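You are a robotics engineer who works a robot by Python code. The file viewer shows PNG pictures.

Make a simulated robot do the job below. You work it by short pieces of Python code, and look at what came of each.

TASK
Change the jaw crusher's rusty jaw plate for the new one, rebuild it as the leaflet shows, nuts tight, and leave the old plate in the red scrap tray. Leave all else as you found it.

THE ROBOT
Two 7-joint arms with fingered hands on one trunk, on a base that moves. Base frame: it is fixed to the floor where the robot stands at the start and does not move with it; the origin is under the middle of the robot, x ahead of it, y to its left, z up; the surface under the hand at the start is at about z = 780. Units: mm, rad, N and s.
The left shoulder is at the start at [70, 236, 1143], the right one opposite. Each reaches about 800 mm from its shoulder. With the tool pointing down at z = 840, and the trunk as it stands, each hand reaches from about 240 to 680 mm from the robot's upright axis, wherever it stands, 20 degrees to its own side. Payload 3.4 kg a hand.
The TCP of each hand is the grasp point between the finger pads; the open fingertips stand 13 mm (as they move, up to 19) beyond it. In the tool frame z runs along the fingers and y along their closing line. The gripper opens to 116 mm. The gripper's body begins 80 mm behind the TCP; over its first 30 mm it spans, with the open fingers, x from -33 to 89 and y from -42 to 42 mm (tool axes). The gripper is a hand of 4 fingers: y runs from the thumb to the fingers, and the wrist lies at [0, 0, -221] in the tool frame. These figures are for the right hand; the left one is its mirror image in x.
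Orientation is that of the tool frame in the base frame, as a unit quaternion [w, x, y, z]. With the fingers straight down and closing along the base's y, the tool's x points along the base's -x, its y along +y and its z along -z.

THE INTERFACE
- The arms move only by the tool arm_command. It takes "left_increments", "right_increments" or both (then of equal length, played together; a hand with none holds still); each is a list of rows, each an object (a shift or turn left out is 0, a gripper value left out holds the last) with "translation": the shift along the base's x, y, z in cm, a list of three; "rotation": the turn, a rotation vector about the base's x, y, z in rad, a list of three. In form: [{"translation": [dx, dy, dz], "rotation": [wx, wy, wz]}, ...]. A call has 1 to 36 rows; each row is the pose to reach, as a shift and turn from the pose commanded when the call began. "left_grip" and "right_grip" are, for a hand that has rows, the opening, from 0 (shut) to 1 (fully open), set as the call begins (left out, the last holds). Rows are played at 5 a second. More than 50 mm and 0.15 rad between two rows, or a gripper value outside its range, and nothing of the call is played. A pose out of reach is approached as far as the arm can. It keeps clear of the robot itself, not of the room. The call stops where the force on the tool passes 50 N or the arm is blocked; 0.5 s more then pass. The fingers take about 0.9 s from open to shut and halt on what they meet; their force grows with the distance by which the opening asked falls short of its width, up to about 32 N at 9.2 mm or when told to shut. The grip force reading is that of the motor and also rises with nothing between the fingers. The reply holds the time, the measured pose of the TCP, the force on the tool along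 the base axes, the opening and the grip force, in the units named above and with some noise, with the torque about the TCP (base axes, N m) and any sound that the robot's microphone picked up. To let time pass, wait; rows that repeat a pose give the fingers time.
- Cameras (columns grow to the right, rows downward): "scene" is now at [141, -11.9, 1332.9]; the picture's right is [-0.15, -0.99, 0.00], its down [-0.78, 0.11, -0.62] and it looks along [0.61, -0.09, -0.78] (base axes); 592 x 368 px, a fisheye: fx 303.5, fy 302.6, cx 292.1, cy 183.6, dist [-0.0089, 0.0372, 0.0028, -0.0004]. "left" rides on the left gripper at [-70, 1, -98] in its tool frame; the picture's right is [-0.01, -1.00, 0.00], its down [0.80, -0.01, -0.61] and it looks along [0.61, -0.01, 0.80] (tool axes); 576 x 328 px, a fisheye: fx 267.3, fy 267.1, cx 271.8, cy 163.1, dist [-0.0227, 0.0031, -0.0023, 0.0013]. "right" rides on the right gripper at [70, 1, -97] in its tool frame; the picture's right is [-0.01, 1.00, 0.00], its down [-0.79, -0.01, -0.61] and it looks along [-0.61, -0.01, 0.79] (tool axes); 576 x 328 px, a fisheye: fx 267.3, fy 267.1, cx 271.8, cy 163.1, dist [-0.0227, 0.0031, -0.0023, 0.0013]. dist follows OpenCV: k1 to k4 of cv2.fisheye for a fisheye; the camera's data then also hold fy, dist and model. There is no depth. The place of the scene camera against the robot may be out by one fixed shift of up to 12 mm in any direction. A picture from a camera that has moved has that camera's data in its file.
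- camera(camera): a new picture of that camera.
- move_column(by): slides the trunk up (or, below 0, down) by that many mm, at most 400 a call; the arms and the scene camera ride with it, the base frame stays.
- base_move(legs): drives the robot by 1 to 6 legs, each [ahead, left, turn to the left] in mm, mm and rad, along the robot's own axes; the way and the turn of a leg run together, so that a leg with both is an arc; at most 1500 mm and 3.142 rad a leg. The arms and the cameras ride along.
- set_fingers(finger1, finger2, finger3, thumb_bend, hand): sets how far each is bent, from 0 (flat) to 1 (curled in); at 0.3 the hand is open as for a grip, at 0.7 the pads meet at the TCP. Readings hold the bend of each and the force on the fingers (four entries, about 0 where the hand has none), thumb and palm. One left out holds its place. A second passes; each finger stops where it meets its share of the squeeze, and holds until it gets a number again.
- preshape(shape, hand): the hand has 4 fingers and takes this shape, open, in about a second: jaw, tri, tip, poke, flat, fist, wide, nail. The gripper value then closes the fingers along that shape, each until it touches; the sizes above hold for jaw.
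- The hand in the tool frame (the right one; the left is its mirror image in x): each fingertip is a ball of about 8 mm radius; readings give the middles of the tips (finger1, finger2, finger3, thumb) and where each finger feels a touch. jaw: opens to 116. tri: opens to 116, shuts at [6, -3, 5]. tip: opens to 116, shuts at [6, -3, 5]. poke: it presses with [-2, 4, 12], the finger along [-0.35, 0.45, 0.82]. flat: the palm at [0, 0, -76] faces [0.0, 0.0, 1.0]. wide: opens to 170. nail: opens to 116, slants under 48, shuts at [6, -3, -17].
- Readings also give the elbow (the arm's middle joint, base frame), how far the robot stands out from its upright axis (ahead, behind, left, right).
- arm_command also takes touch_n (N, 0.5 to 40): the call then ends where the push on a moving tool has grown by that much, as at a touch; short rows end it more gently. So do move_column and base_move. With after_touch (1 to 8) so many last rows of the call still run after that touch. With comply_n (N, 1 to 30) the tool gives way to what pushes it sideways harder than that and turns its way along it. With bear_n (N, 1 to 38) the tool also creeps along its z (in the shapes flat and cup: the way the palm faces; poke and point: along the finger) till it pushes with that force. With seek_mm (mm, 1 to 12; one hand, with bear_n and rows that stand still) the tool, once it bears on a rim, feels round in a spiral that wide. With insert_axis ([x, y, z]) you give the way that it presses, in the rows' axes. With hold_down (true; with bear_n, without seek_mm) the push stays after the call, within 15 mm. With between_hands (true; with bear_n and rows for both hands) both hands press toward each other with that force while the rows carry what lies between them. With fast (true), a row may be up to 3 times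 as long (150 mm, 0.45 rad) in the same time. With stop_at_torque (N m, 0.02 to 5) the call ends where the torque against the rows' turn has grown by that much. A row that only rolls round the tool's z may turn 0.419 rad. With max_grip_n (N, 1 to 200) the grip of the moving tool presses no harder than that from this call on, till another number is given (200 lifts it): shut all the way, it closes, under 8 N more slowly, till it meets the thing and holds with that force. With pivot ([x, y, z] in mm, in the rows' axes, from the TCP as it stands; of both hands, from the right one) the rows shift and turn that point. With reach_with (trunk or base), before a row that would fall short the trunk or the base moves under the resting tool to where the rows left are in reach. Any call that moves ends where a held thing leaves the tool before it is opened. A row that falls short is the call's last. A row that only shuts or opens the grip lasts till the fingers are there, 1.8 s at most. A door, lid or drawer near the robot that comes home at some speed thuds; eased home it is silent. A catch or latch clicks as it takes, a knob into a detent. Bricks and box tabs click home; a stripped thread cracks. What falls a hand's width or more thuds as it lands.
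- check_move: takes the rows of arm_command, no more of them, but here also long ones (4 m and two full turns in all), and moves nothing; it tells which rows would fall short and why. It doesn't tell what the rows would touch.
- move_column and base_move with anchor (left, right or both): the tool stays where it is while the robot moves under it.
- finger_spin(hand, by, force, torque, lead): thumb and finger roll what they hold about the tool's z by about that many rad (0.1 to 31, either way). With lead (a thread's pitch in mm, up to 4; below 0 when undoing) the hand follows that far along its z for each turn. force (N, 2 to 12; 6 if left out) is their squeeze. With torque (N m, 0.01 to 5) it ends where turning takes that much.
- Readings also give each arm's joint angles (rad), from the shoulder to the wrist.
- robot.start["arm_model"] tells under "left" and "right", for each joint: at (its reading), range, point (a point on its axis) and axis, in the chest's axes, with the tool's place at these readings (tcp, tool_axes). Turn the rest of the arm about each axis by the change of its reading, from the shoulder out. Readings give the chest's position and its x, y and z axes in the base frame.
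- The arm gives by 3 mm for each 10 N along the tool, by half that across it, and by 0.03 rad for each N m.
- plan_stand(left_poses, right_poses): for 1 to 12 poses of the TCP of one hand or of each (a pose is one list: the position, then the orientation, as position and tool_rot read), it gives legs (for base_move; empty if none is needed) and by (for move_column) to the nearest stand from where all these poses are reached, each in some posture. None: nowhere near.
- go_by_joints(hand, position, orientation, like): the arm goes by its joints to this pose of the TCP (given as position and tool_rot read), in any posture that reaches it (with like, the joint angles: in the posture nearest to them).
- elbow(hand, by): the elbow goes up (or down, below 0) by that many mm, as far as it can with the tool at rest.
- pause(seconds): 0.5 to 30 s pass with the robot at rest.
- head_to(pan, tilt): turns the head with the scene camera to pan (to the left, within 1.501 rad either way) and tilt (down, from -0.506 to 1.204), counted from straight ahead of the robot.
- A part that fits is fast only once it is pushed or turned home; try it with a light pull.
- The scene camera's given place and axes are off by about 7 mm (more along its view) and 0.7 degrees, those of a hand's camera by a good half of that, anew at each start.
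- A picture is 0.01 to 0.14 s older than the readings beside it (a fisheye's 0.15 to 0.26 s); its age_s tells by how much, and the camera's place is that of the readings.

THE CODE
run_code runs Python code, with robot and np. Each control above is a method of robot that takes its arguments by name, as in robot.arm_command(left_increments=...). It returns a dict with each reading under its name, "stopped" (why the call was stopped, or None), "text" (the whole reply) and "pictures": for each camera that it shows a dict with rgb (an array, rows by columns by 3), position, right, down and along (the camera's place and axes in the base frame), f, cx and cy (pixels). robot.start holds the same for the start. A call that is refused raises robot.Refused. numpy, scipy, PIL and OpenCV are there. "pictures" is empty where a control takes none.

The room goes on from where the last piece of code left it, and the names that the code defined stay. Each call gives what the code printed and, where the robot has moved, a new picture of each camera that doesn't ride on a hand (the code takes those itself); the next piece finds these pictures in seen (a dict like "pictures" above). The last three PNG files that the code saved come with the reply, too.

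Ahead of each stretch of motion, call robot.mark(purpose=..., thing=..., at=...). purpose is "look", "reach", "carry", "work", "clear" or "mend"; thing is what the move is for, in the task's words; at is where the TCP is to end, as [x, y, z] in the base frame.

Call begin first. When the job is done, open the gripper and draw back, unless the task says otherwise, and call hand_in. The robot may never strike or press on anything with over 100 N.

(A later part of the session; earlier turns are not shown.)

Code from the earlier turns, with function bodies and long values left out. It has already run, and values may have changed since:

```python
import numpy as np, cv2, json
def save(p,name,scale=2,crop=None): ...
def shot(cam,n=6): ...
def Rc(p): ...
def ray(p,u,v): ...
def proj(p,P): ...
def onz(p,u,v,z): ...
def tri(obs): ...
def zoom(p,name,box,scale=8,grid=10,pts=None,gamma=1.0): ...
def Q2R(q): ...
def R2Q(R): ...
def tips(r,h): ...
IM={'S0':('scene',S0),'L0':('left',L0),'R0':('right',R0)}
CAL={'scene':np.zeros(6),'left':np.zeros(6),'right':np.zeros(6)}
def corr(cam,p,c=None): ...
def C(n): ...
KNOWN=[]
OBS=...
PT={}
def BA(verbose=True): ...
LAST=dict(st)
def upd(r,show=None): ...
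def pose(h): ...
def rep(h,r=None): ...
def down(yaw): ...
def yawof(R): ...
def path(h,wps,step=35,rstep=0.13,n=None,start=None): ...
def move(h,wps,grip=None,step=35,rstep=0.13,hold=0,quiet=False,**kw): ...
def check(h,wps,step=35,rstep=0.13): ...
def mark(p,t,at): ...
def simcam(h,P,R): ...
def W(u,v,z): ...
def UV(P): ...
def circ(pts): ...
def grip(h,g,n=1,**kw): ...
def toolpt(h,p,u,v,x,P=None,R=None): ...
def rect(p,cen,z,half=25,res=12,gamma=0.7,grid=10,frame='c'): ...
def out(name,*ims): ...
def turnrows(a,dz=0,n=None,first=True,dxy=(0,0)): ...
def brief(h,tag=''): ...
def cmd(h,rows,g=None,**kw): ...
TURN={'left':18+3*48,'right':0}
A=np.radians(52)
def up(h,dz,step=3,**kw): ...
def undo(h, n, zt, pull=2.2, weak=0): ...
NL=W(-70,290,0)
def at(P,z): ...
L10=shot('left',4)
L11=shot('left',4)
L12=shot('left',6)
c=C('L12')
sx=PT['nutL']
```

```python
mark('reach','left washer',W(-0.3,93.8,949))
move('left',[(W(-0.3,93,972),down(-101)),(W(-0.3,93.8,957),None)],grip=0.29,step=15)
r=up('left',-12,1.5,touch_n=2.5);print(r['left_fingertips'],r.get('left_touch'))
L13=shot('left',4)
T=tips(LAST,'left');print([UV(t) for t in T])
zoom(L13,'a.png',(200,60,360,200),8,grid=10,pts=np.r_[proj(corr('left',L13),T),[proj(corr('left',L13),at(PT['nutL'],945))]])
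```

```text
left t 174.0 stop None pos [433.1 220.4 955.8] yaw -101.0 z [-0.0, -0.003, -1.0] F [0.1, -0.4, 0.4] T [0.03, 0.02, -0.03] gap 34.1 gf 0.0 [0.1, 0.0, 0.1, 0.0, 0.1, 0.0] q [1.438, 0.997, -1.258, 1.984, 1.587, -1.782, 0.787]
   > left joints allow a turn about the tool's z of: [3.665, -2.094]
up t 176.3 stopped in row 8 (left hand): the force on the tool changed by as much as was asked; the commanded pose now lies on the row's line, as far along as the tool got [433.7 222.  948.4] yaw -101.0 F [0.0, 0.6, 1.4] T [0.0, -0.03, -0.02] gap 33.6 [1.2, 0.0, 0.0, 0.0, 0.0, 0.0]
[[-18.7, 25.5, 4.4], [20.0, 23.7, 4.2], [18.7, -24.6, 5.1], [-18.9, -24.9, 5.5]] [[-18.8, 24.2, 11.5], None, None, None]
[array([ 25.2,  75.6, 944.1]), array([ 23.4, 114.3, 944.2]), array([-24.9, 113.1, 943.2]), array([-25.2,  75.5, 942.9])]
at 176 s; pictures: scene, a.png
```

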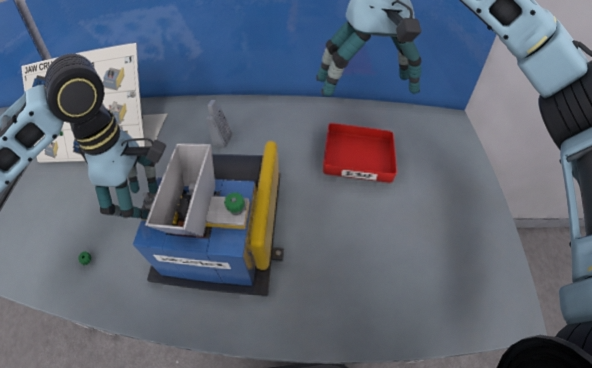

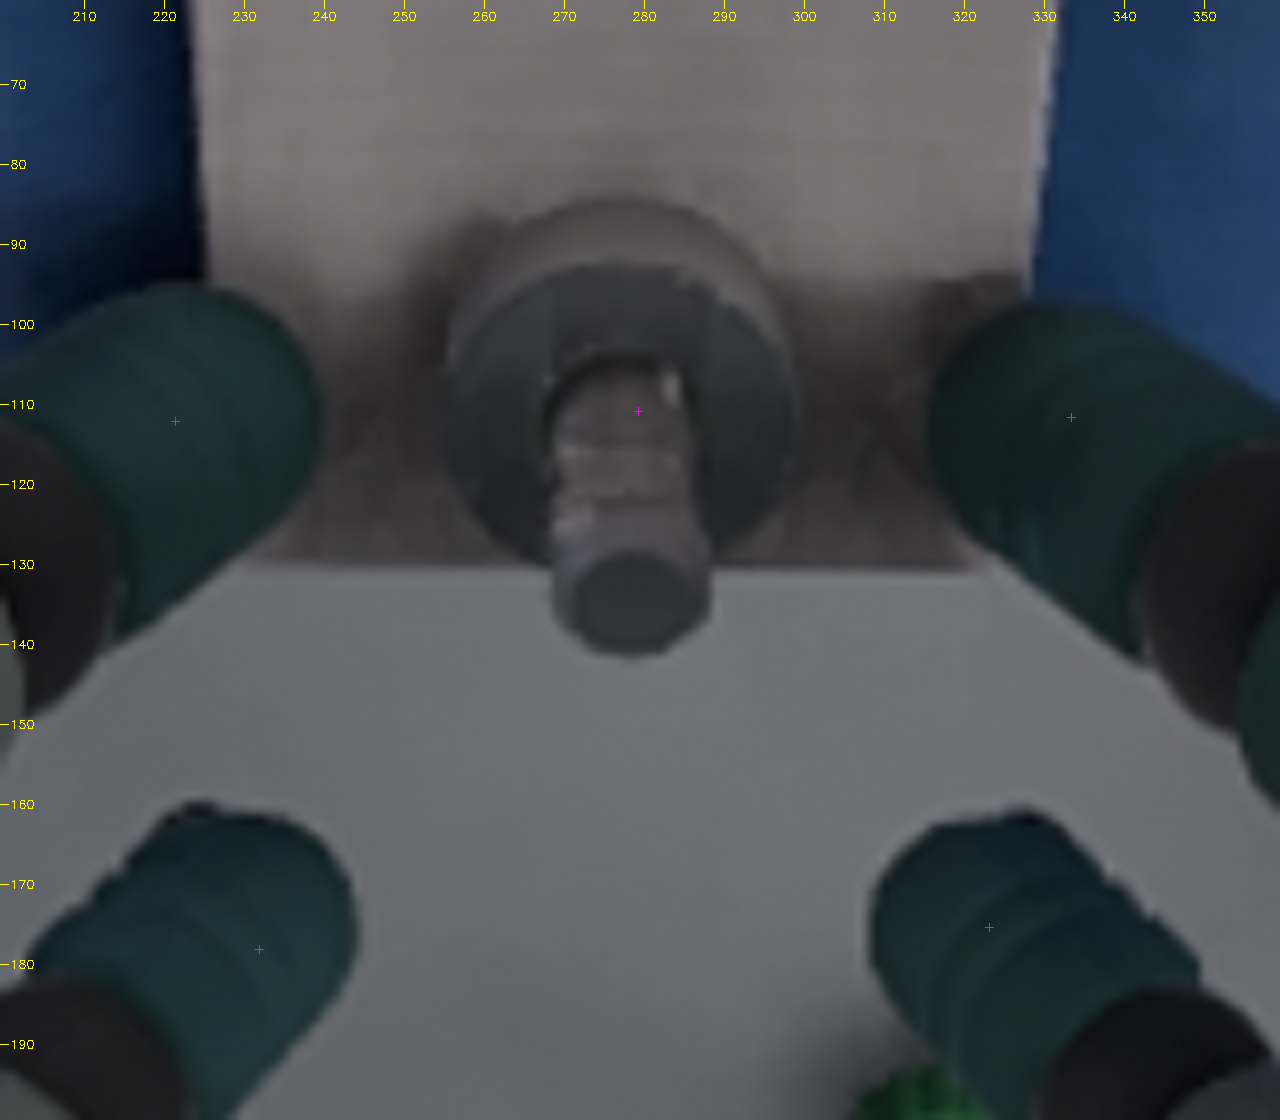

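```python
mark('carry','left washer',W(-70,239,793))
r=cmd('left',[{'translation':[0,0,-0.04]},{'translation':[0,0,-0.04]}],0,max_grip_n=7);brief('left');print(r['left_fingertips'],r.get('left_touch'))
L14=shot('left',3)
zoom(L14,'a.png',(200,60,360,200),6,grid=10,gamma=0.7)
```

```text
t 177.4 None [434.1 221.9 948.4] yaw -100.7 F [1.1, 0.5, 4.4] T [-0.05, -0.09, 0.03] gap 24.1 [4.9, 0.0, 0.0, 0.1, 0.0, 0.0]
[[-18.5, 21.3, 4.6], [18.4, 12.9, 4.8], [18.8, -13.2, 5.4], [-19.1, -23.0, 3.7]] [[-18.3, 21.7, 12.8], None, None, None]
at 178 s; pictures: scene, a.png
```

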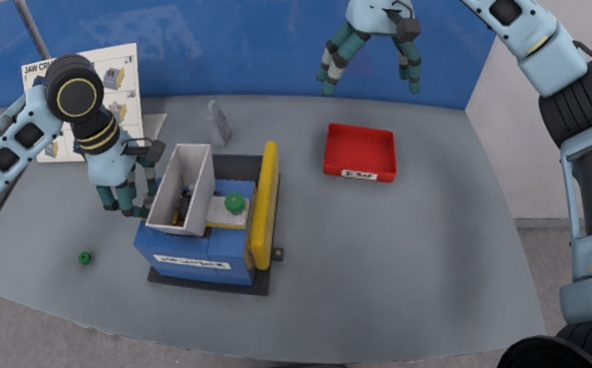

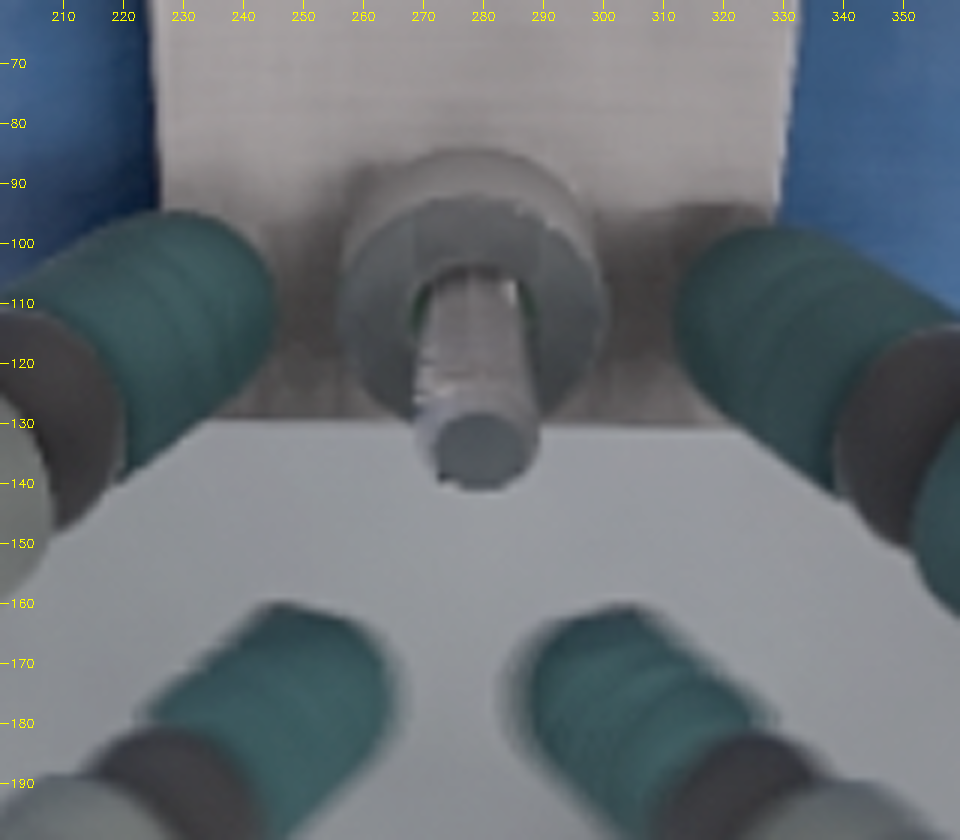

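```python
r=cmd('left',[{'translation':[0,0,0.1]}]*4,0,max_grip_n=8);brief('left');print(r['left_fingertips'],r.get('left_touch'))
L14=shot('left',3)
zoom(L14,'a.png',(200,60,360,200),6,grid=10,gamma=0.7)
```

```text
t 179.0 None [434.1 221.9 948.2] yaw -100.7 F [2.5, -1.1, 2.3] T [-0.08, -0.11, 0.04] gap 19.9 [10.5, 0.0, 0.0, 0.0, 5.9, 0.1]
[[-18.5, 21.3, 4.6], [19.3, 5.8, 4.3], [18.1, -5.5, 4.1], [-19.1, -23.0, 3.7]] [[-19.3, 22.7, 14.5], None, None, [-18.7, -24.3, 13.8]]
at 179 s; pictures: scene, a.png
```

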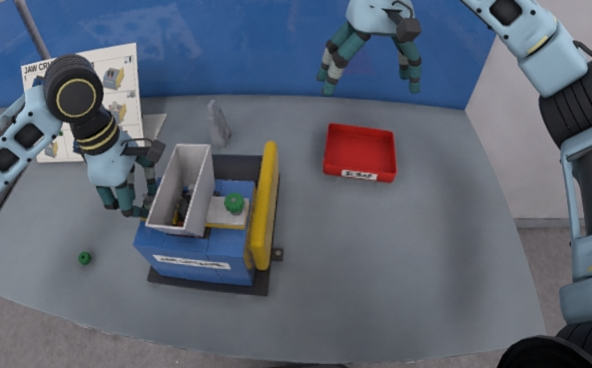

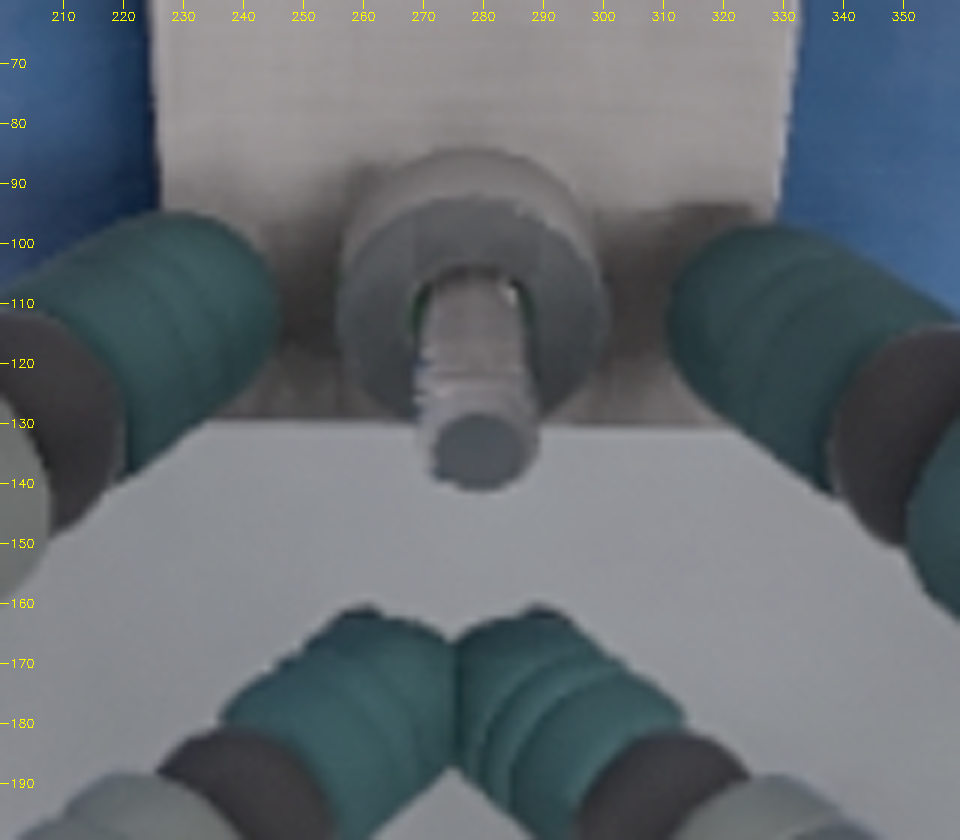

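```python
mark('mend','left washer',W(-0.3,94,950))
r=cmd('left',[{'translation':[0,0,0.08]},{'translation':[0,0,0.16]},{'translation':[0,0,0.16]},{'translation':[0,0,0.16]}],0,max_grip_n=6);brief('left');print(r['left_fingertips'],r.get('left_touch'))
L14=shot('left',3)
zoom(L14,'a.png',(200,60,360,200),6,grid=10,gamma=0.7)
```

```text
t 179.9 None [434.7 222.2 948.7] yaw -100.8 F [0.7, -1.2, -3.3] T [0.07, -0.04, 0.02] gap 20.5 [5.9, 0.0, 0.0, 0.1, 5.0, 0.0]
[[-18.5, 21.3, 4.6], [19.3, 5.8, 4.3], [18.1, -5.5, 4.1], [-19.1, -23.0, 3.7]] [[-20.4, 22.9, 14.3], None, None, [-17.4, -24.8, 13.0]]
at 180 s; pictures: scene, a.png
```

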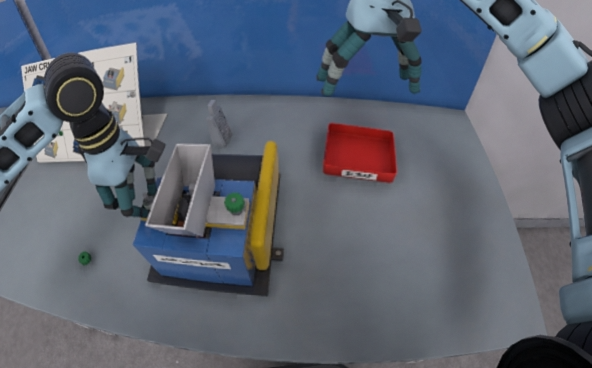

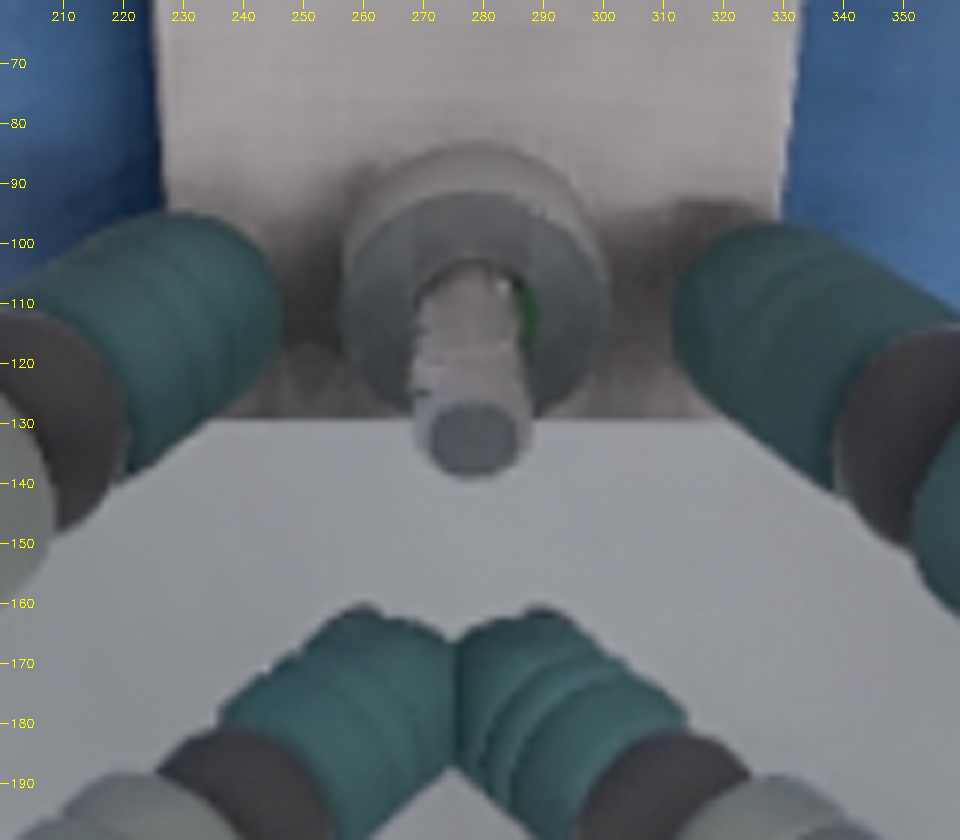

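```python
r=cmd('left',[{'translation':[0,0,-0.15]},{'translation':[0,0,-0.15]},{'translation':[-0.03,-0.03,0.25]}],0.31);brief('left')
r=cmd('left',[{'translation':[0,0,0.05]}]+[{'translation':[0,0,-0.1*i]} for i in range(1,6)],0.215,touch_n=2);brief('left');print(r['left_fingertips'],r.get('left_touch'))
L14=shot('left',3)
zoom(L14,'a.png',(200,60,360,200),6,grid=10,gamma=0.7)
```

```text
t 180.9 None [434.  222.1 951.5] yaw -101.0 F [0.1, -0.3, -0.1] T [0.0, 0.01, -0.03] gap 36.1 [0.0, 0.0, 0.1, 0.0, 0.0, 0.0]
 t 183.2 stopped in row 6 (left hand): the force on the tool changed by as much as was asked; the commanded pose now lies on the row's line, as far along as the tool got [434.4 221.5 950. ] yaw -101.0 F [0.8, -0.1, 0.1] T [0.03, 0.05, -0.04] gap 24.5 [0.0, 0.0, 0.0, 0.0, 0.1, 0.0]
[[-18.3, 21.5, 5.0], [18.8, 20.0, 5.0], [18.8, -20.7, 5.0], [-18.0, -19.4, 5.3]] None
at 183 s; pictures: scene, a.png
```

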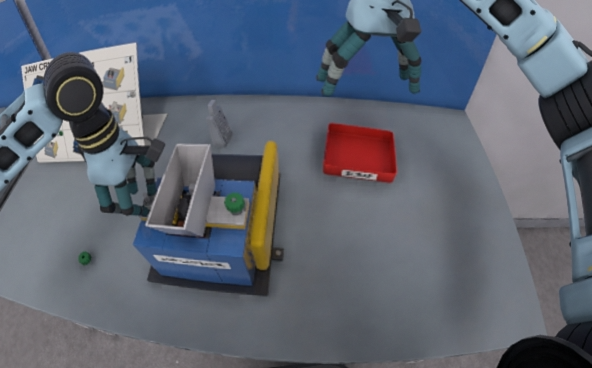

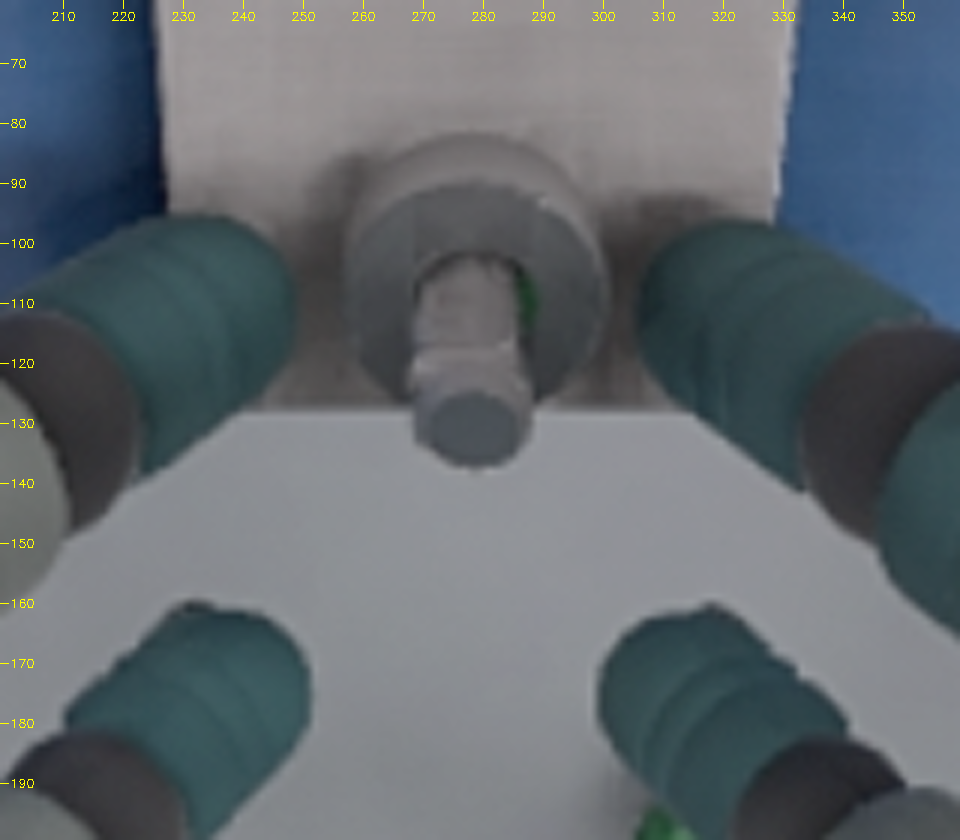

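```python
mark('carry','left washer',W(-70,239,793))
r=cmd('left',[{'translation':[0,0,0]}]*3,0.1,max_grip_n=8);brief('left');print(r['left_fingertips'],r.get('left_touch'))
L14=shot('left',3)
zoom(L14,'a.png',(200,60,360,200),6,grid=10,gamma=0.7)
```

```text
t 184.4 None [434.4 221.2 949.5] yaw -101.0 F [1.3, 1.0, 0.2] T [0.01, -0.02, 0.01] gap 18.1 [3.4, 0.0, 0.0, 0.0, 2.5, 0.1]
[[-18.6, 15.5, 3.7], [18.7, 10.8, 2.6], [18.7, -10.0, 2.0], [-18.7, -16.3, 3.9]] [[-19.1, 11.2, 5.9], None, None, [-20.7, -10.0, 3.9]]
at 184 s; pictures: scene, a.png
```

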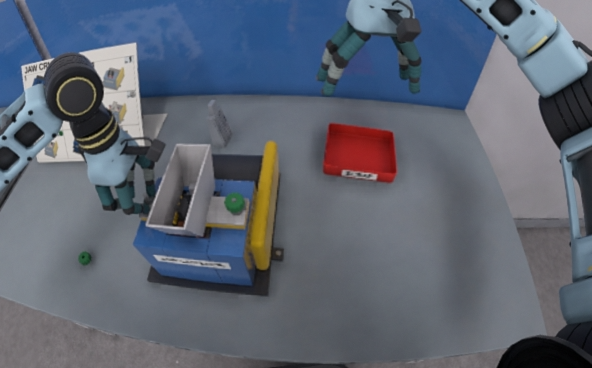

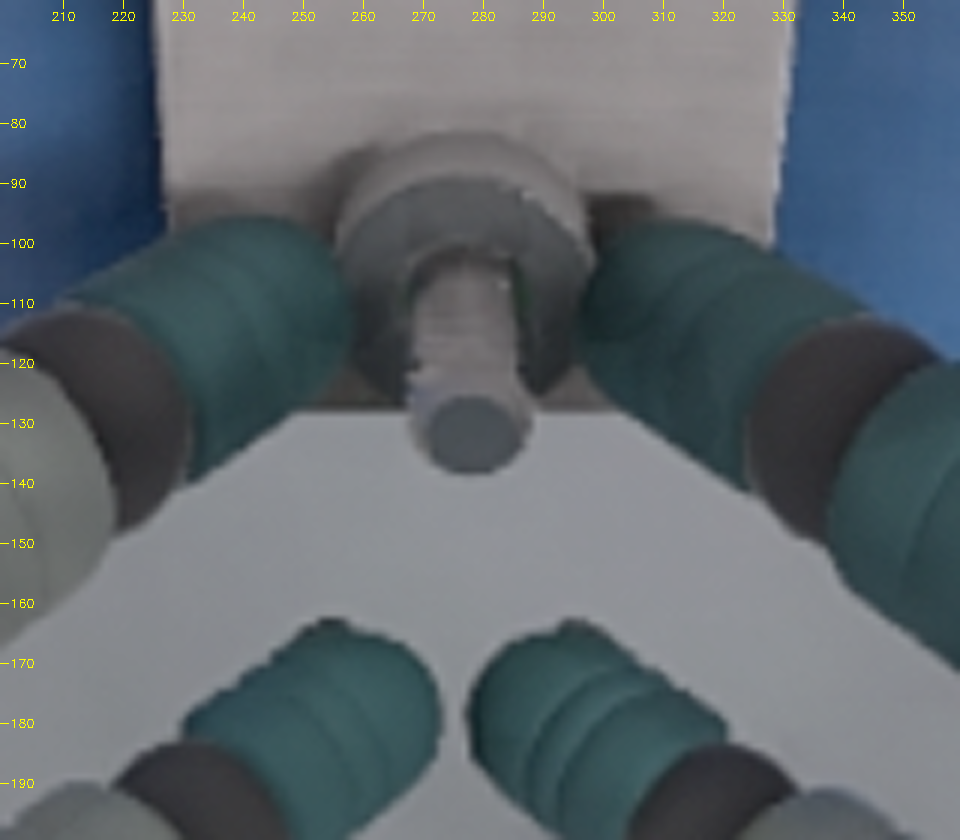

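```python
r=cmd('left',[{'translation':[0,0,z/10]} for z in (0,2,5,9,14,20,27,34)],0.06,max_grip_n=8);brief('left');print(r['left_fingertips'],r.get('left_touch'))
L14=shot('left',3)
zoom(L14,'a.png',(200,40,360,200),6,grid=10,gamma=0.7)
```

```text
t 186.5 None [432.7 223.2 981.8] yaw -101.0 F [0.5, -0.3, -0.3] T [0.01, 0.03, 0.0] gap 18.6 [2.4, 0.0, 0.1, 0.1, 2.2, 0.1]
[[-18.6, 15.5, 3.7], [19.6, 12.1, 2.0], [19.2, -10.9, 1.8], [-18.7, -16.3, 3.9]] [[-20.2, 10.1, 4.3], None, None, [-20.8, -10.1, 4.5]]
at 187 s; pictures: scene, a.png
```

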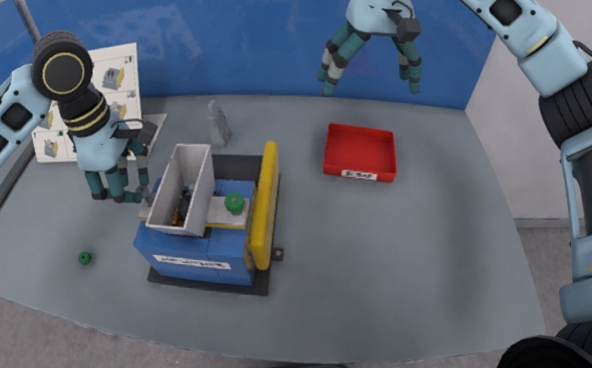

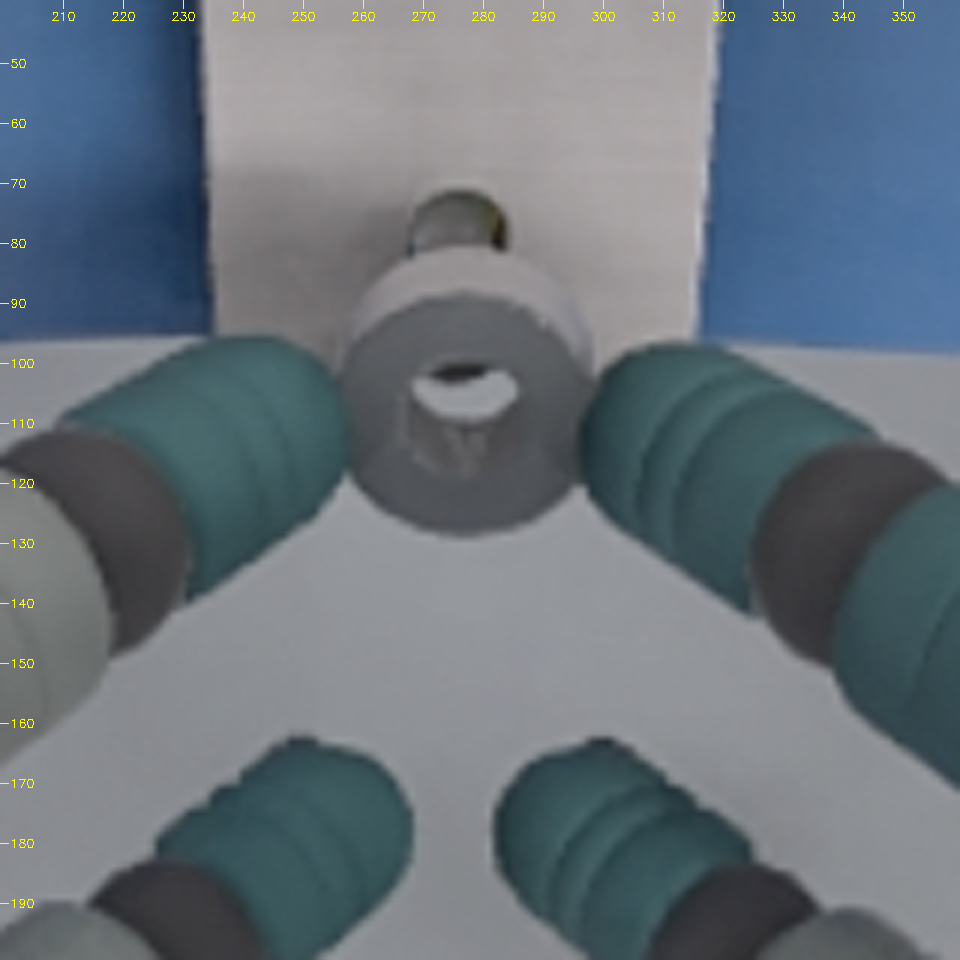

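```python
WL=W(-70,230,0)
mark('carry','left washer',at(WL,794))
move('left',[(W(-20,160,972),down(-101)),(W(-62,222,890),None),(at(WL,803),None)],step=28)
r=up('left',-12,1.5,touch_n=2);print(r['left_fingertips'],r.get('left_touch'))
L15=shot('left',3)
zoom(L15,'a.png',(200,40,360,200),6,grid=10,gamma=0.7)
```

```text
left t 189.1 stop None pos [392.8 368.3 803.5] yaw -101.0 z [-0.001, 0.002, -1.0] F [-0.1, -0.1, -0.1] T [0.01, 0.0, 0.01] gap 13.6 gf 3.5 [5.6, 0.0, 0.0, 0.0, 6.0, 0.1] q [1.063, 1.44, -1.358, 2.004, 1.382, -1.337, 0.389]
   > left joints allow a turn about the tool's z of: [3.316, -2.618]
up t 191.4 stopped in row 8 (left hand): the force on the tool changed by as much as was asked; the commanded pose now lies on the row's line, as far along as the tool got [391.  366.3 793.1] yaw -101.0 F [0.2, 0.0, -0.6] T [-0.04, 0.01, 0.0] gap 14.2 [3.1, 0.1, 0.0, 0.0, 3.2, 0.1]
[[-19.2, 15.8, 3.7], [19.1, 9.3, 2.9], [19.6, -8.5, 1.9], [-19.4, -14.8, 3.9]] [[-21.1, 10.2, 4.0], None, None, [-21.1, -8.9, 5.1]]
at 191 s; pictures: scene, a.png
```

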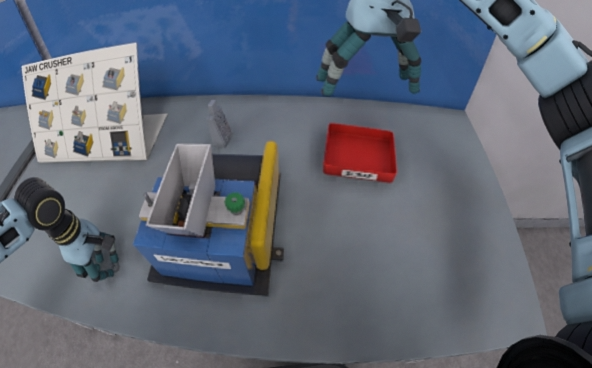

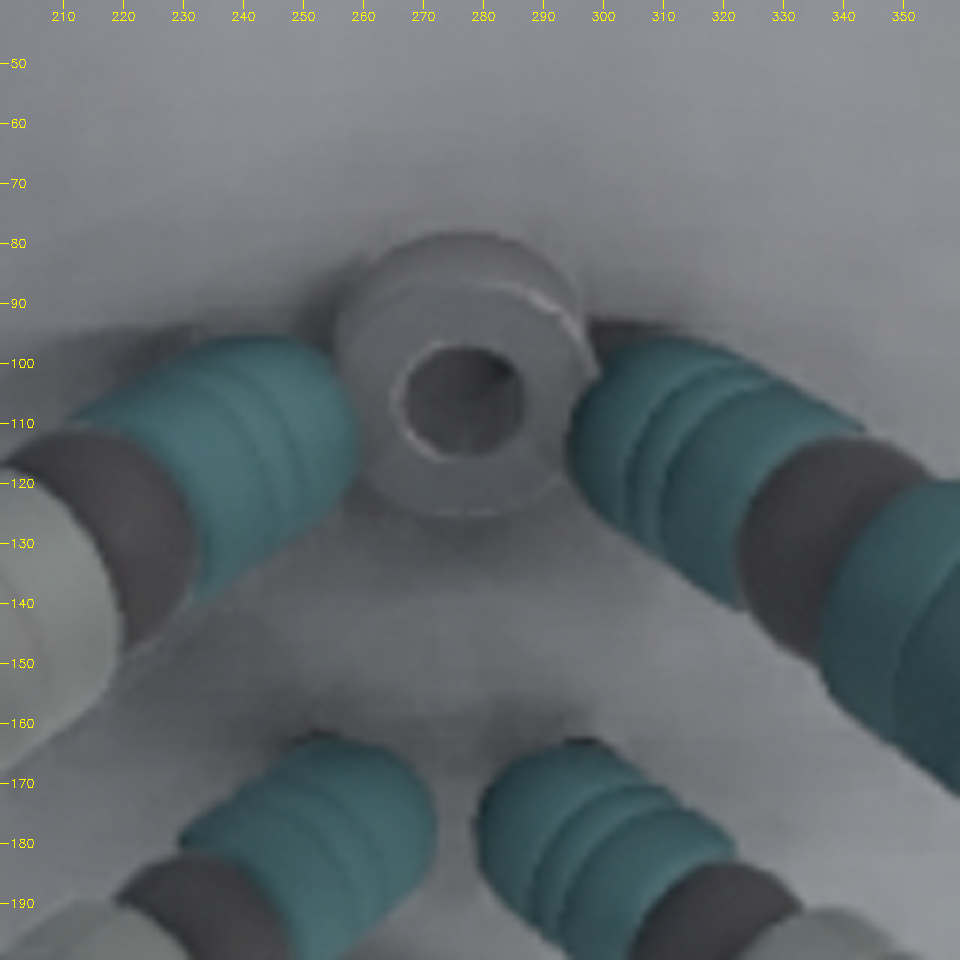

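```python
print([UV(onz(C('S0'),u/3,v/3,780)) for u,v in[(1622,1000),(1530,660),(1392,345),(900,1090)]])
mark('clear','left washer',W(-40,235,960))
r=cmd('left',[{'translation':[0,0,0]},{'translation':[0,0,1.2]},{'translation':[0,0,4]}],0.24);brief('left')
L16=shot('left',4);IM['L16']=('left',L16)
mark('reach','right nut',W(0,-75,958))
r=upd(robot.preshape(shape='tip',hand='right'))
rr=path('right',[(W(15,-130,1040),down(60)),(W(0,-79,1000),down(79))])
ll=path('left',[(W(-60,232,920),down(-101)),(W(-30,235,990),None)],n=len(rr))
r=upd(robot.arm_command(left_increments=ll,right_increments=rr,right_grip=0.3));rep('right');brief('left')
R1=shot('right',6);IM['R1']=('right',R1);S16=shot('scene',4);IM['S16']=('scene',S16)
zoom(R1,'a.png',(0,0,576,328),2.5,grid=20,pts=np.r_[proj(C('R1'),tips(LAST,'right')),[proj(C('R1'),W(0,-75,962.6))]])
zoom(R1,'b.png',(190,10,360,150),8,grid=10,gamma=0.8)
zoom(L16,'c.png',(190,40,360,200),5,grid=10,gamma=0.8)
```

```text
[array([-184.1, -696.9,  780. ]), array([ 103.7, -701.9,  780. ]), array([ 509.7, -698. ,  780. ]), array([-204.1, -184. ,  780. ])]
 t 193.2 None [389.  368.7 834. ] yaw -101.0 F [0.6, 0.5, -0.5] T [-0.01, -0.03, -0.03] gap 28.9 [0.1, 0.1, 0.1, 0.1, 0.1, 0.0]
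right t 197.5 stop None pos [ 400.9   50.6 1000.5] yaw 79.1 z [0.003, -0.0, -1.0] F [0.1, -0.4, -0.6] T [0.02, 0.0, -0.02] gap 35.1 gf 0.1 [0.0, 0.0, 0.1, 0.0, 0.1, 0.1] q [1.768, 0.147, -1.485, 1.597, -1.375, 1.677, 1.66]
   > left joints allow a turn about the tool's z of: [3.316, -2.618]
   > right joints allow a turn about the tool's z of: [1.396, -4.538]
 t 197.5 None [433.4 364.5 991.7] yaw -101.0 F [-0.1, 0.4, -0.2] T [0.0, -0.01, 0.07] gap 28.9 [0.0, 0.0, 0.1, 0.0, 0.0, 0.0]
at 198 s; pictures: scene, a.png, b.png, c.png
```

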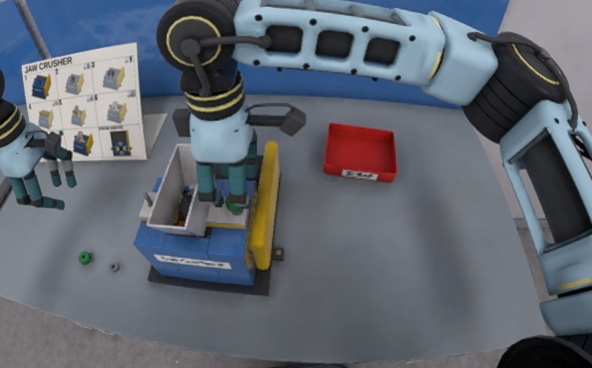

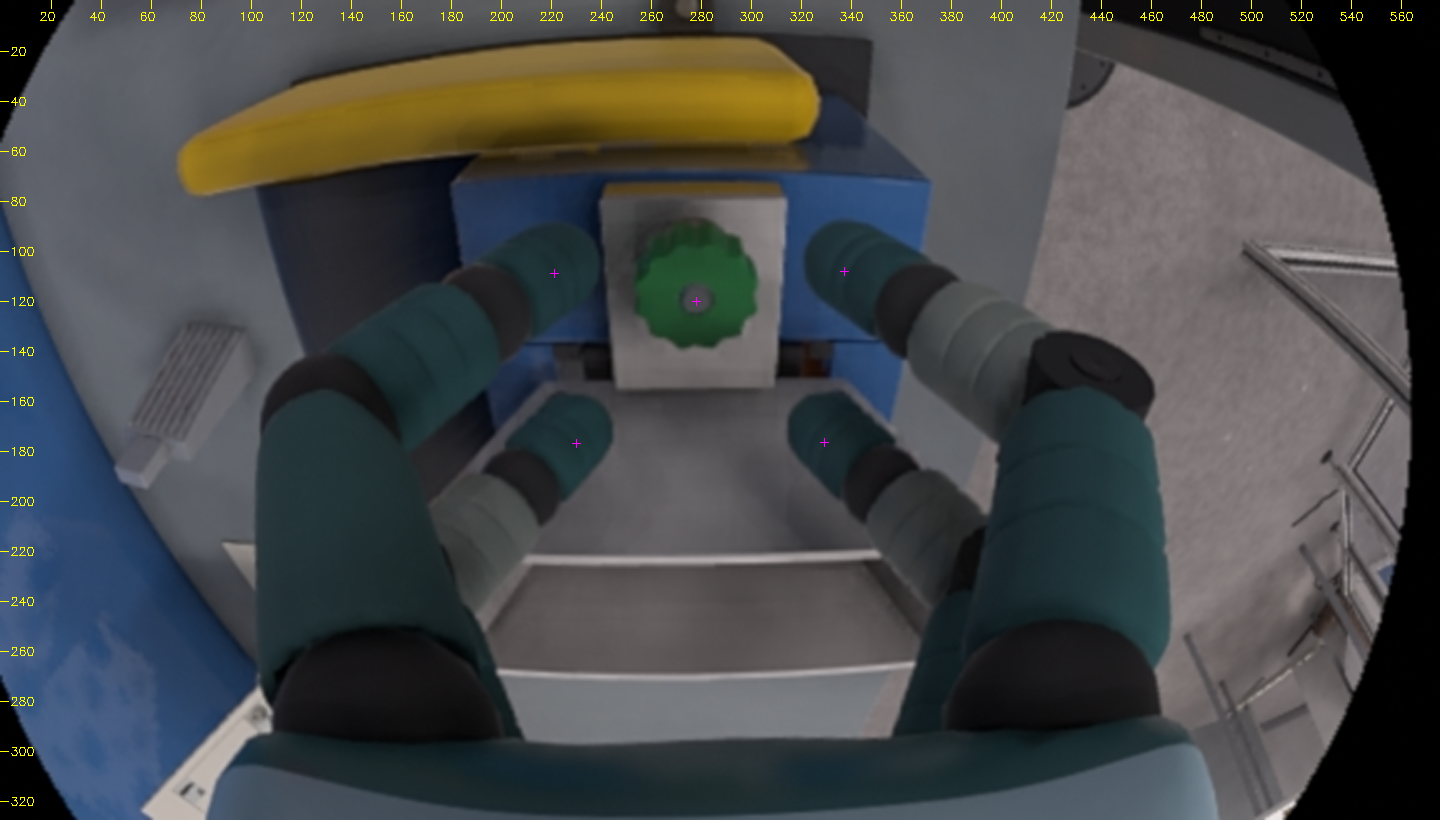

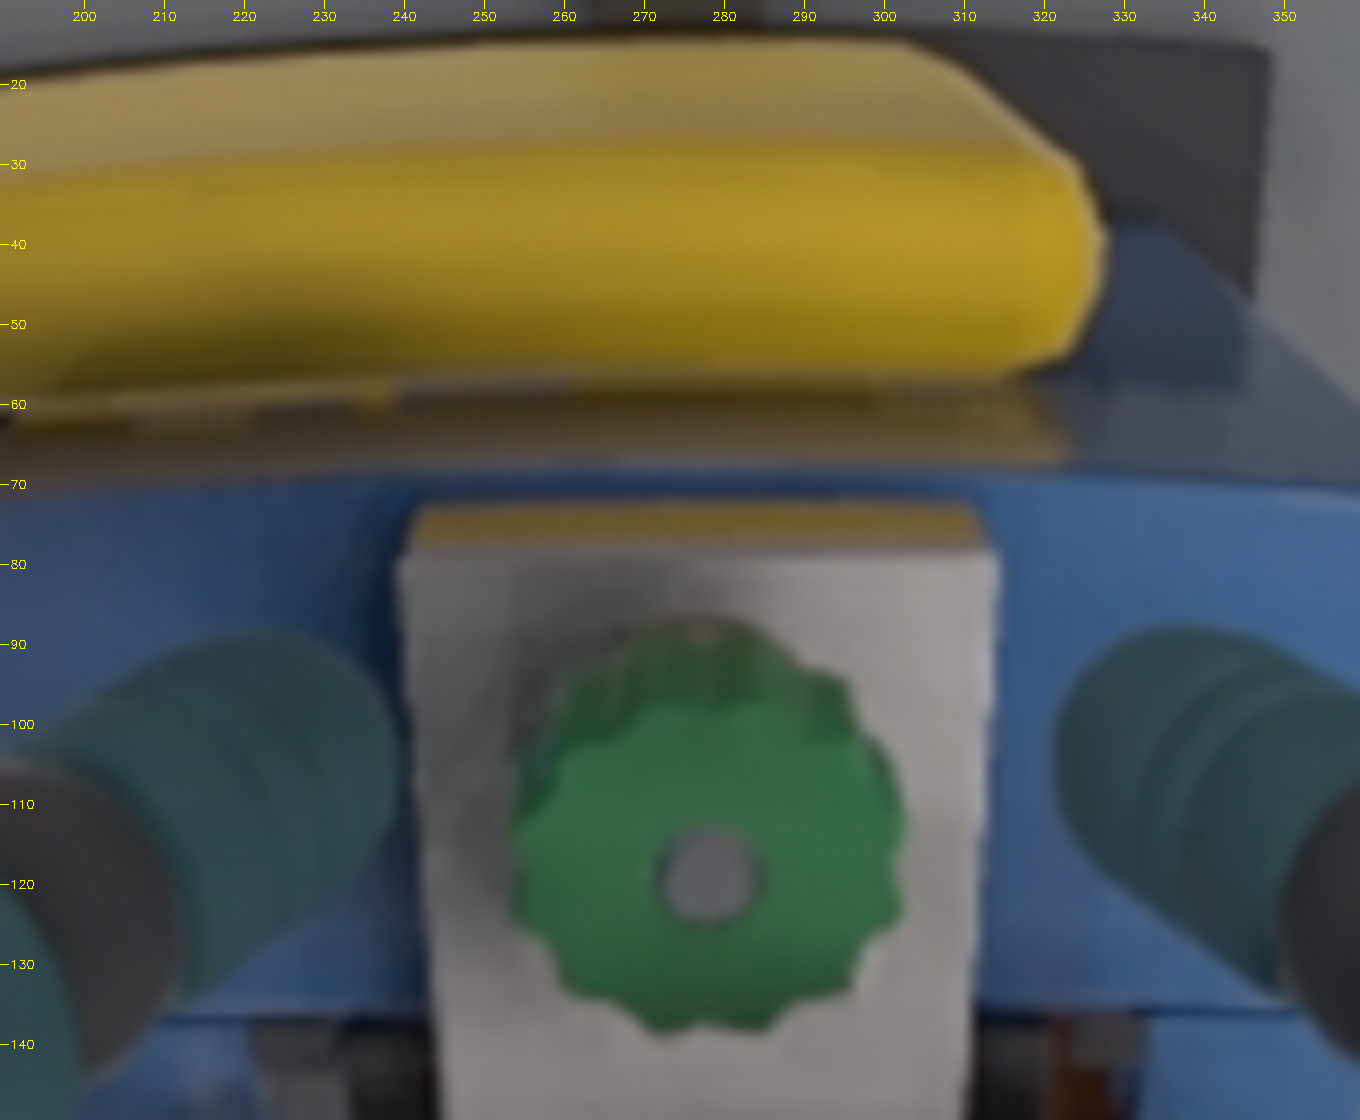

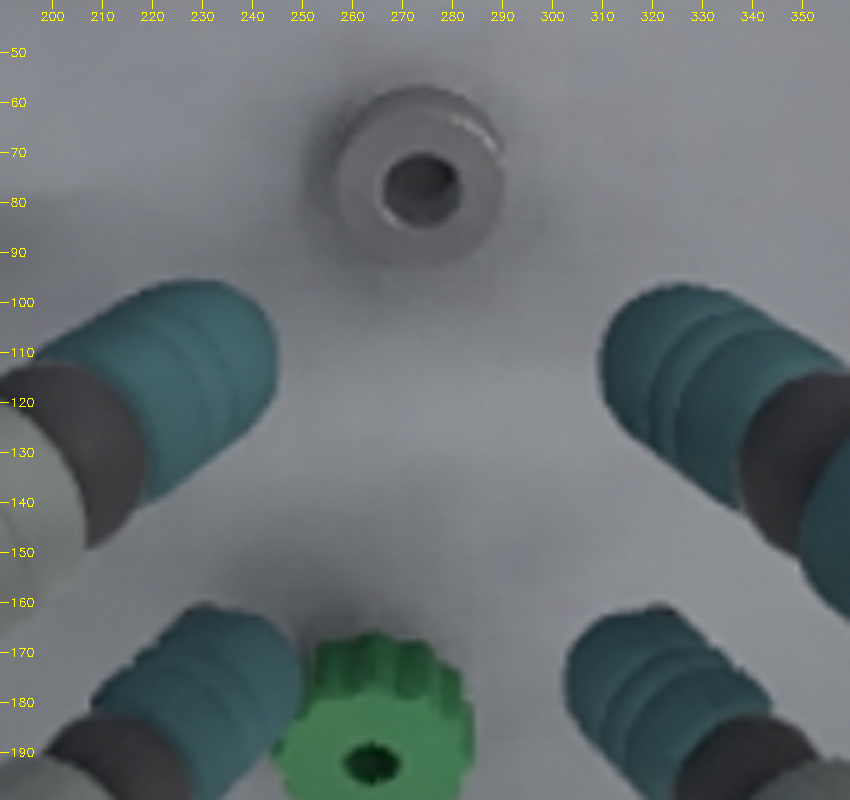

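```python
OBS['nutR']=[('R1',278,119.7),('S0',235.3,205.5),('S2',234.7,203.9)]
OBS['flFR']+=[('R1',239.3,79.5)]
OBS['tabFL']+=[]
for P,uv in zip(tips(LAST,'right'),[(338,105),(329,171),(229.5,172),(222,106)]): KNOWN.append(('R1',P,uv,2.0))
BA(False);print(PT['nutR'],UV(PT['nutR']),CAL['right'][:3],np.degrees(CAL['right'][3:]))
WLpos=onz(C('L16'),274,77.5,789.5);print('washer L',WLpos,UV(WLpos),'nut L',onz(C('L16'),264,192.3,796))
NR=W(0,-75,0)
mark('reach','right nut',at(NR,958))
move('right',[(at(NR,980),down(66)),(at(NR,958),down(56))],grip=0.2,step=20,touch_n=6)
mark('work','right nut',at(NR,960))
r=cmd('right',turnrows(np.radians(49),0.3),0,max_grip_n=12);brief('right');print(r['right_fingertips'],r.get('right_touch'))
TURN['right']=45
R2=shot('right',3)
zoom(R2,'a.png',(150,40,400,240),5,grid=20,gamma=0.7)
```

```text
[402.1  57.2 961.5] [  0.1 -73.4 961.5] [-3.5  3.5  0.7] [-0.1  0.   0.2]
washer L [386.8 345.9 789.5] [-70.  207.  789.5] nut L [408.8 426.8 796. ]
right t 199.7 stop None pos [400.9  54.7 959. ] yaw 56.1 z [-0.005, 0.004, -1.0] F [0.5, -0.2, -1.2] T [0.03, -0.04, -0.01] gap 23.5 gf 0.1 [0.0, 0.1, 0.0, 0.0, 0.0, 0.1] q [1.721, 0.145, -1.56, 1.618, -1.419, 1.588, 2.07]
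   > right joints allow a turn about the tool's z of: [0.873, -5.061]
 t 202.1 None [401.2  54.9 958.7] yaw 105.0 F [1.6, 0.9, -0.3] T [0.02, 0.02, -0.07] gap 2.8 [0.0, 8.0, 10.3, 0.1, 0.1, 0.0]
[[17.7, 4.8, 3.1], [-19.1, 7.5, 4.3], [-18.6, -12.1, 4.0], [19.3, -5.4, 3.2]] [None, [-15.9, 3.8, 4.1], [-15.2, -8.3, 4.1], None]
at 202 s; pictures: scene, a.png
```

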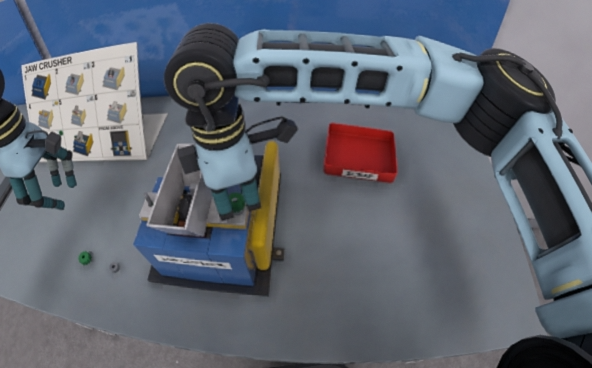

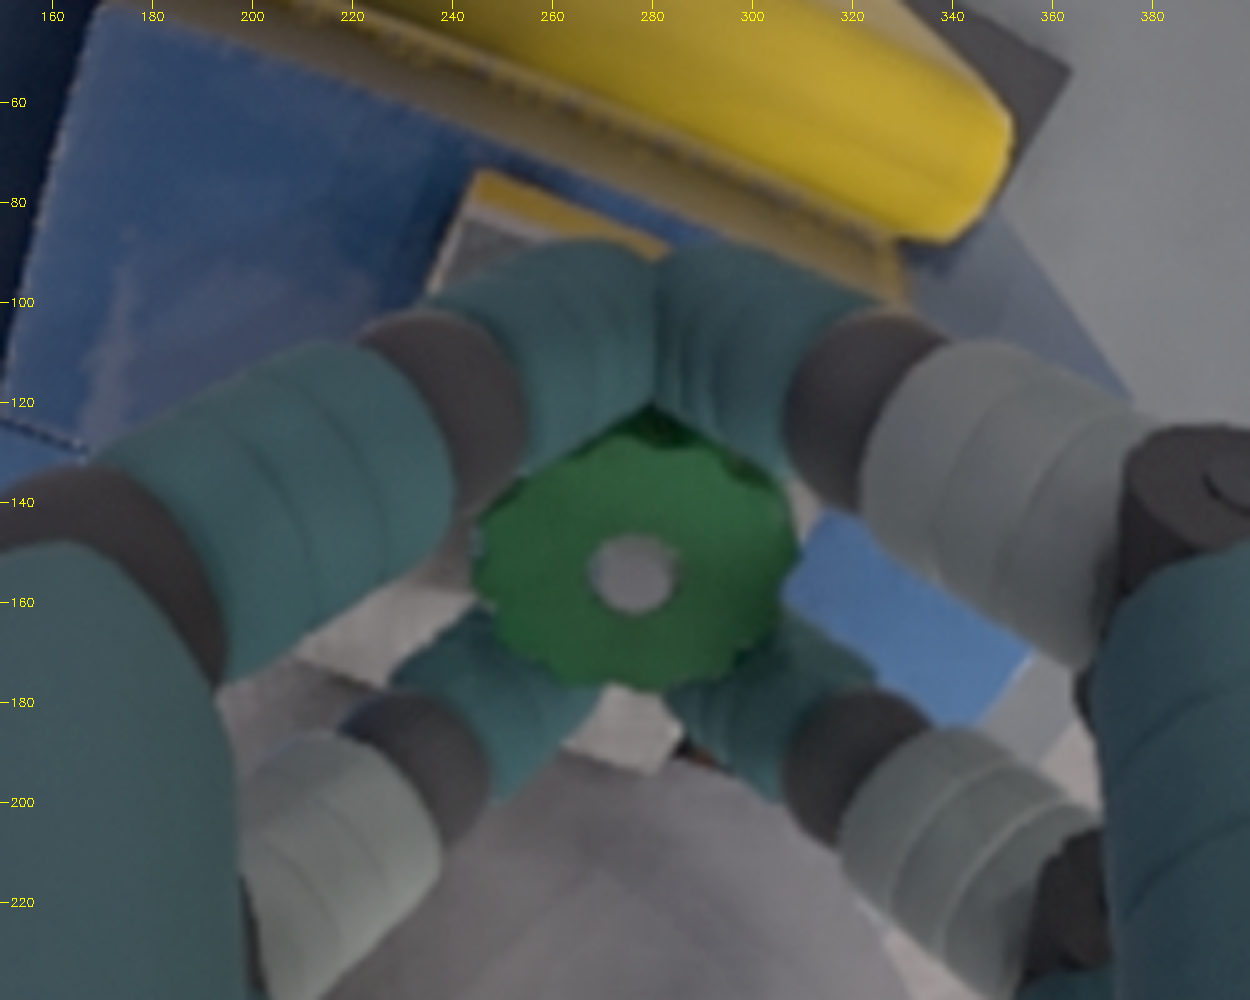

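```python
def undo(h,n,zt,pull=2.2,weak=0,dxy=(0,0),pullfrom=0):
    zs=[]; pl=0
    for i in range(n):
        want=zt+TURN[h]/360*1.25
        dz=-(pl-0.18) if i else want-pose(h)[0][2]
        if i>2: dz+=0.25*np.clip(want-np.mean(zs[-3:]),-2,2)
        r=cmd(h,turnrows(-A,dz,dxy=dxy if i==0 else (0,0)),0.13)
        zs.append(pose(h)[0][2])
        if r['stopped'] or max(r[h+'_finger forces'])>1.5: brief(h,'back')
        if r['stopped']: return 'stop'
        pl=pull if TURN[h]>=pullfrom else 0.2
        r=cmd(h,turnrows(A,pl),0,max_grip_n=12);TURN[h]+=52;brief(h,'turn %d'%TURN[h])
        if r['stopped']: return 'stop'
        weak=weak+1 if (r[h+'_contact_force'][2]>-2.0 and pl>1) else 0
        if weak>=2: return 'free?'
print(undo('right',7,958,dxy=(0.5,1.5),pullfrom=1400))
R3=shot('right',3)
zoom(R3,'a.png',(150,40,400,240),5,grid=20,gamma=0.7)
```

```text
turn 97 t 205.9 None [402.7  55.6 957.4] yaw 105.0 F [0.7, -1.4, 0.0] T [0.03, -0.01, -0.02] gap 0.0 [0.1, 6.6, 9.4, 0.1, 0.1, 0.0]
turn 149 t 209.6 None [400.3  56.8 957.1] yaw 105.2 F [-0.6, -2.8, 0.9] T [-0.05, 0.03, 0.02] gap 0.2 [0.0, 7.1, 11.9, 0.0, 0.0, 0.0]
turn 201 t 213.3 None [400.7  56.6 956.2] yaw 104.5 F [2.4, -1.5, -0.1] T [-0.03, -0.03, -0.04] gap 2.0 [13.9, 9.0, 10.1, 0.1, 0.0, 0.1]
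turn 253 t 217.2 None [401.8  57.1 957.9] yaw 105.0 F [2.6, -0.3, 0.4] T [0.05, 0.03, -0.02] gap 0.0 [9.2, 9.3, 11.8, 0.0, 8.8, 0.0]
turn 305 t 221.2 None [402.2  55.9 958.3] yaw 104.9 F [-2.4, -0.8, 0.0] T [0.0, 0.0, 0.0] gap 0.3 [9.2, 10.9, 8.0, 0.0, 7.4, 0.0]
turn 357 t 225.1 None [403.3  56.9 957.7] yaw 105.0 F [3.2, -0.1, -0.3] T [0.01, -0.02, 0.0] gap 0.0 [0.0, 8.9, 11.1, 0.1, 0.0, 0.0]
turn 409 t 229.3 None [401.3  55.2 959.6] yaw 105.0 F [-1.7, -1.4, -0.5] T [0.01, 0.02, 0.01] gap 0.1 [7.8, 9.4, 7.1, 0.0, 7.4, 0.0]
None
at 229 s; pictures: scene, a.png
```

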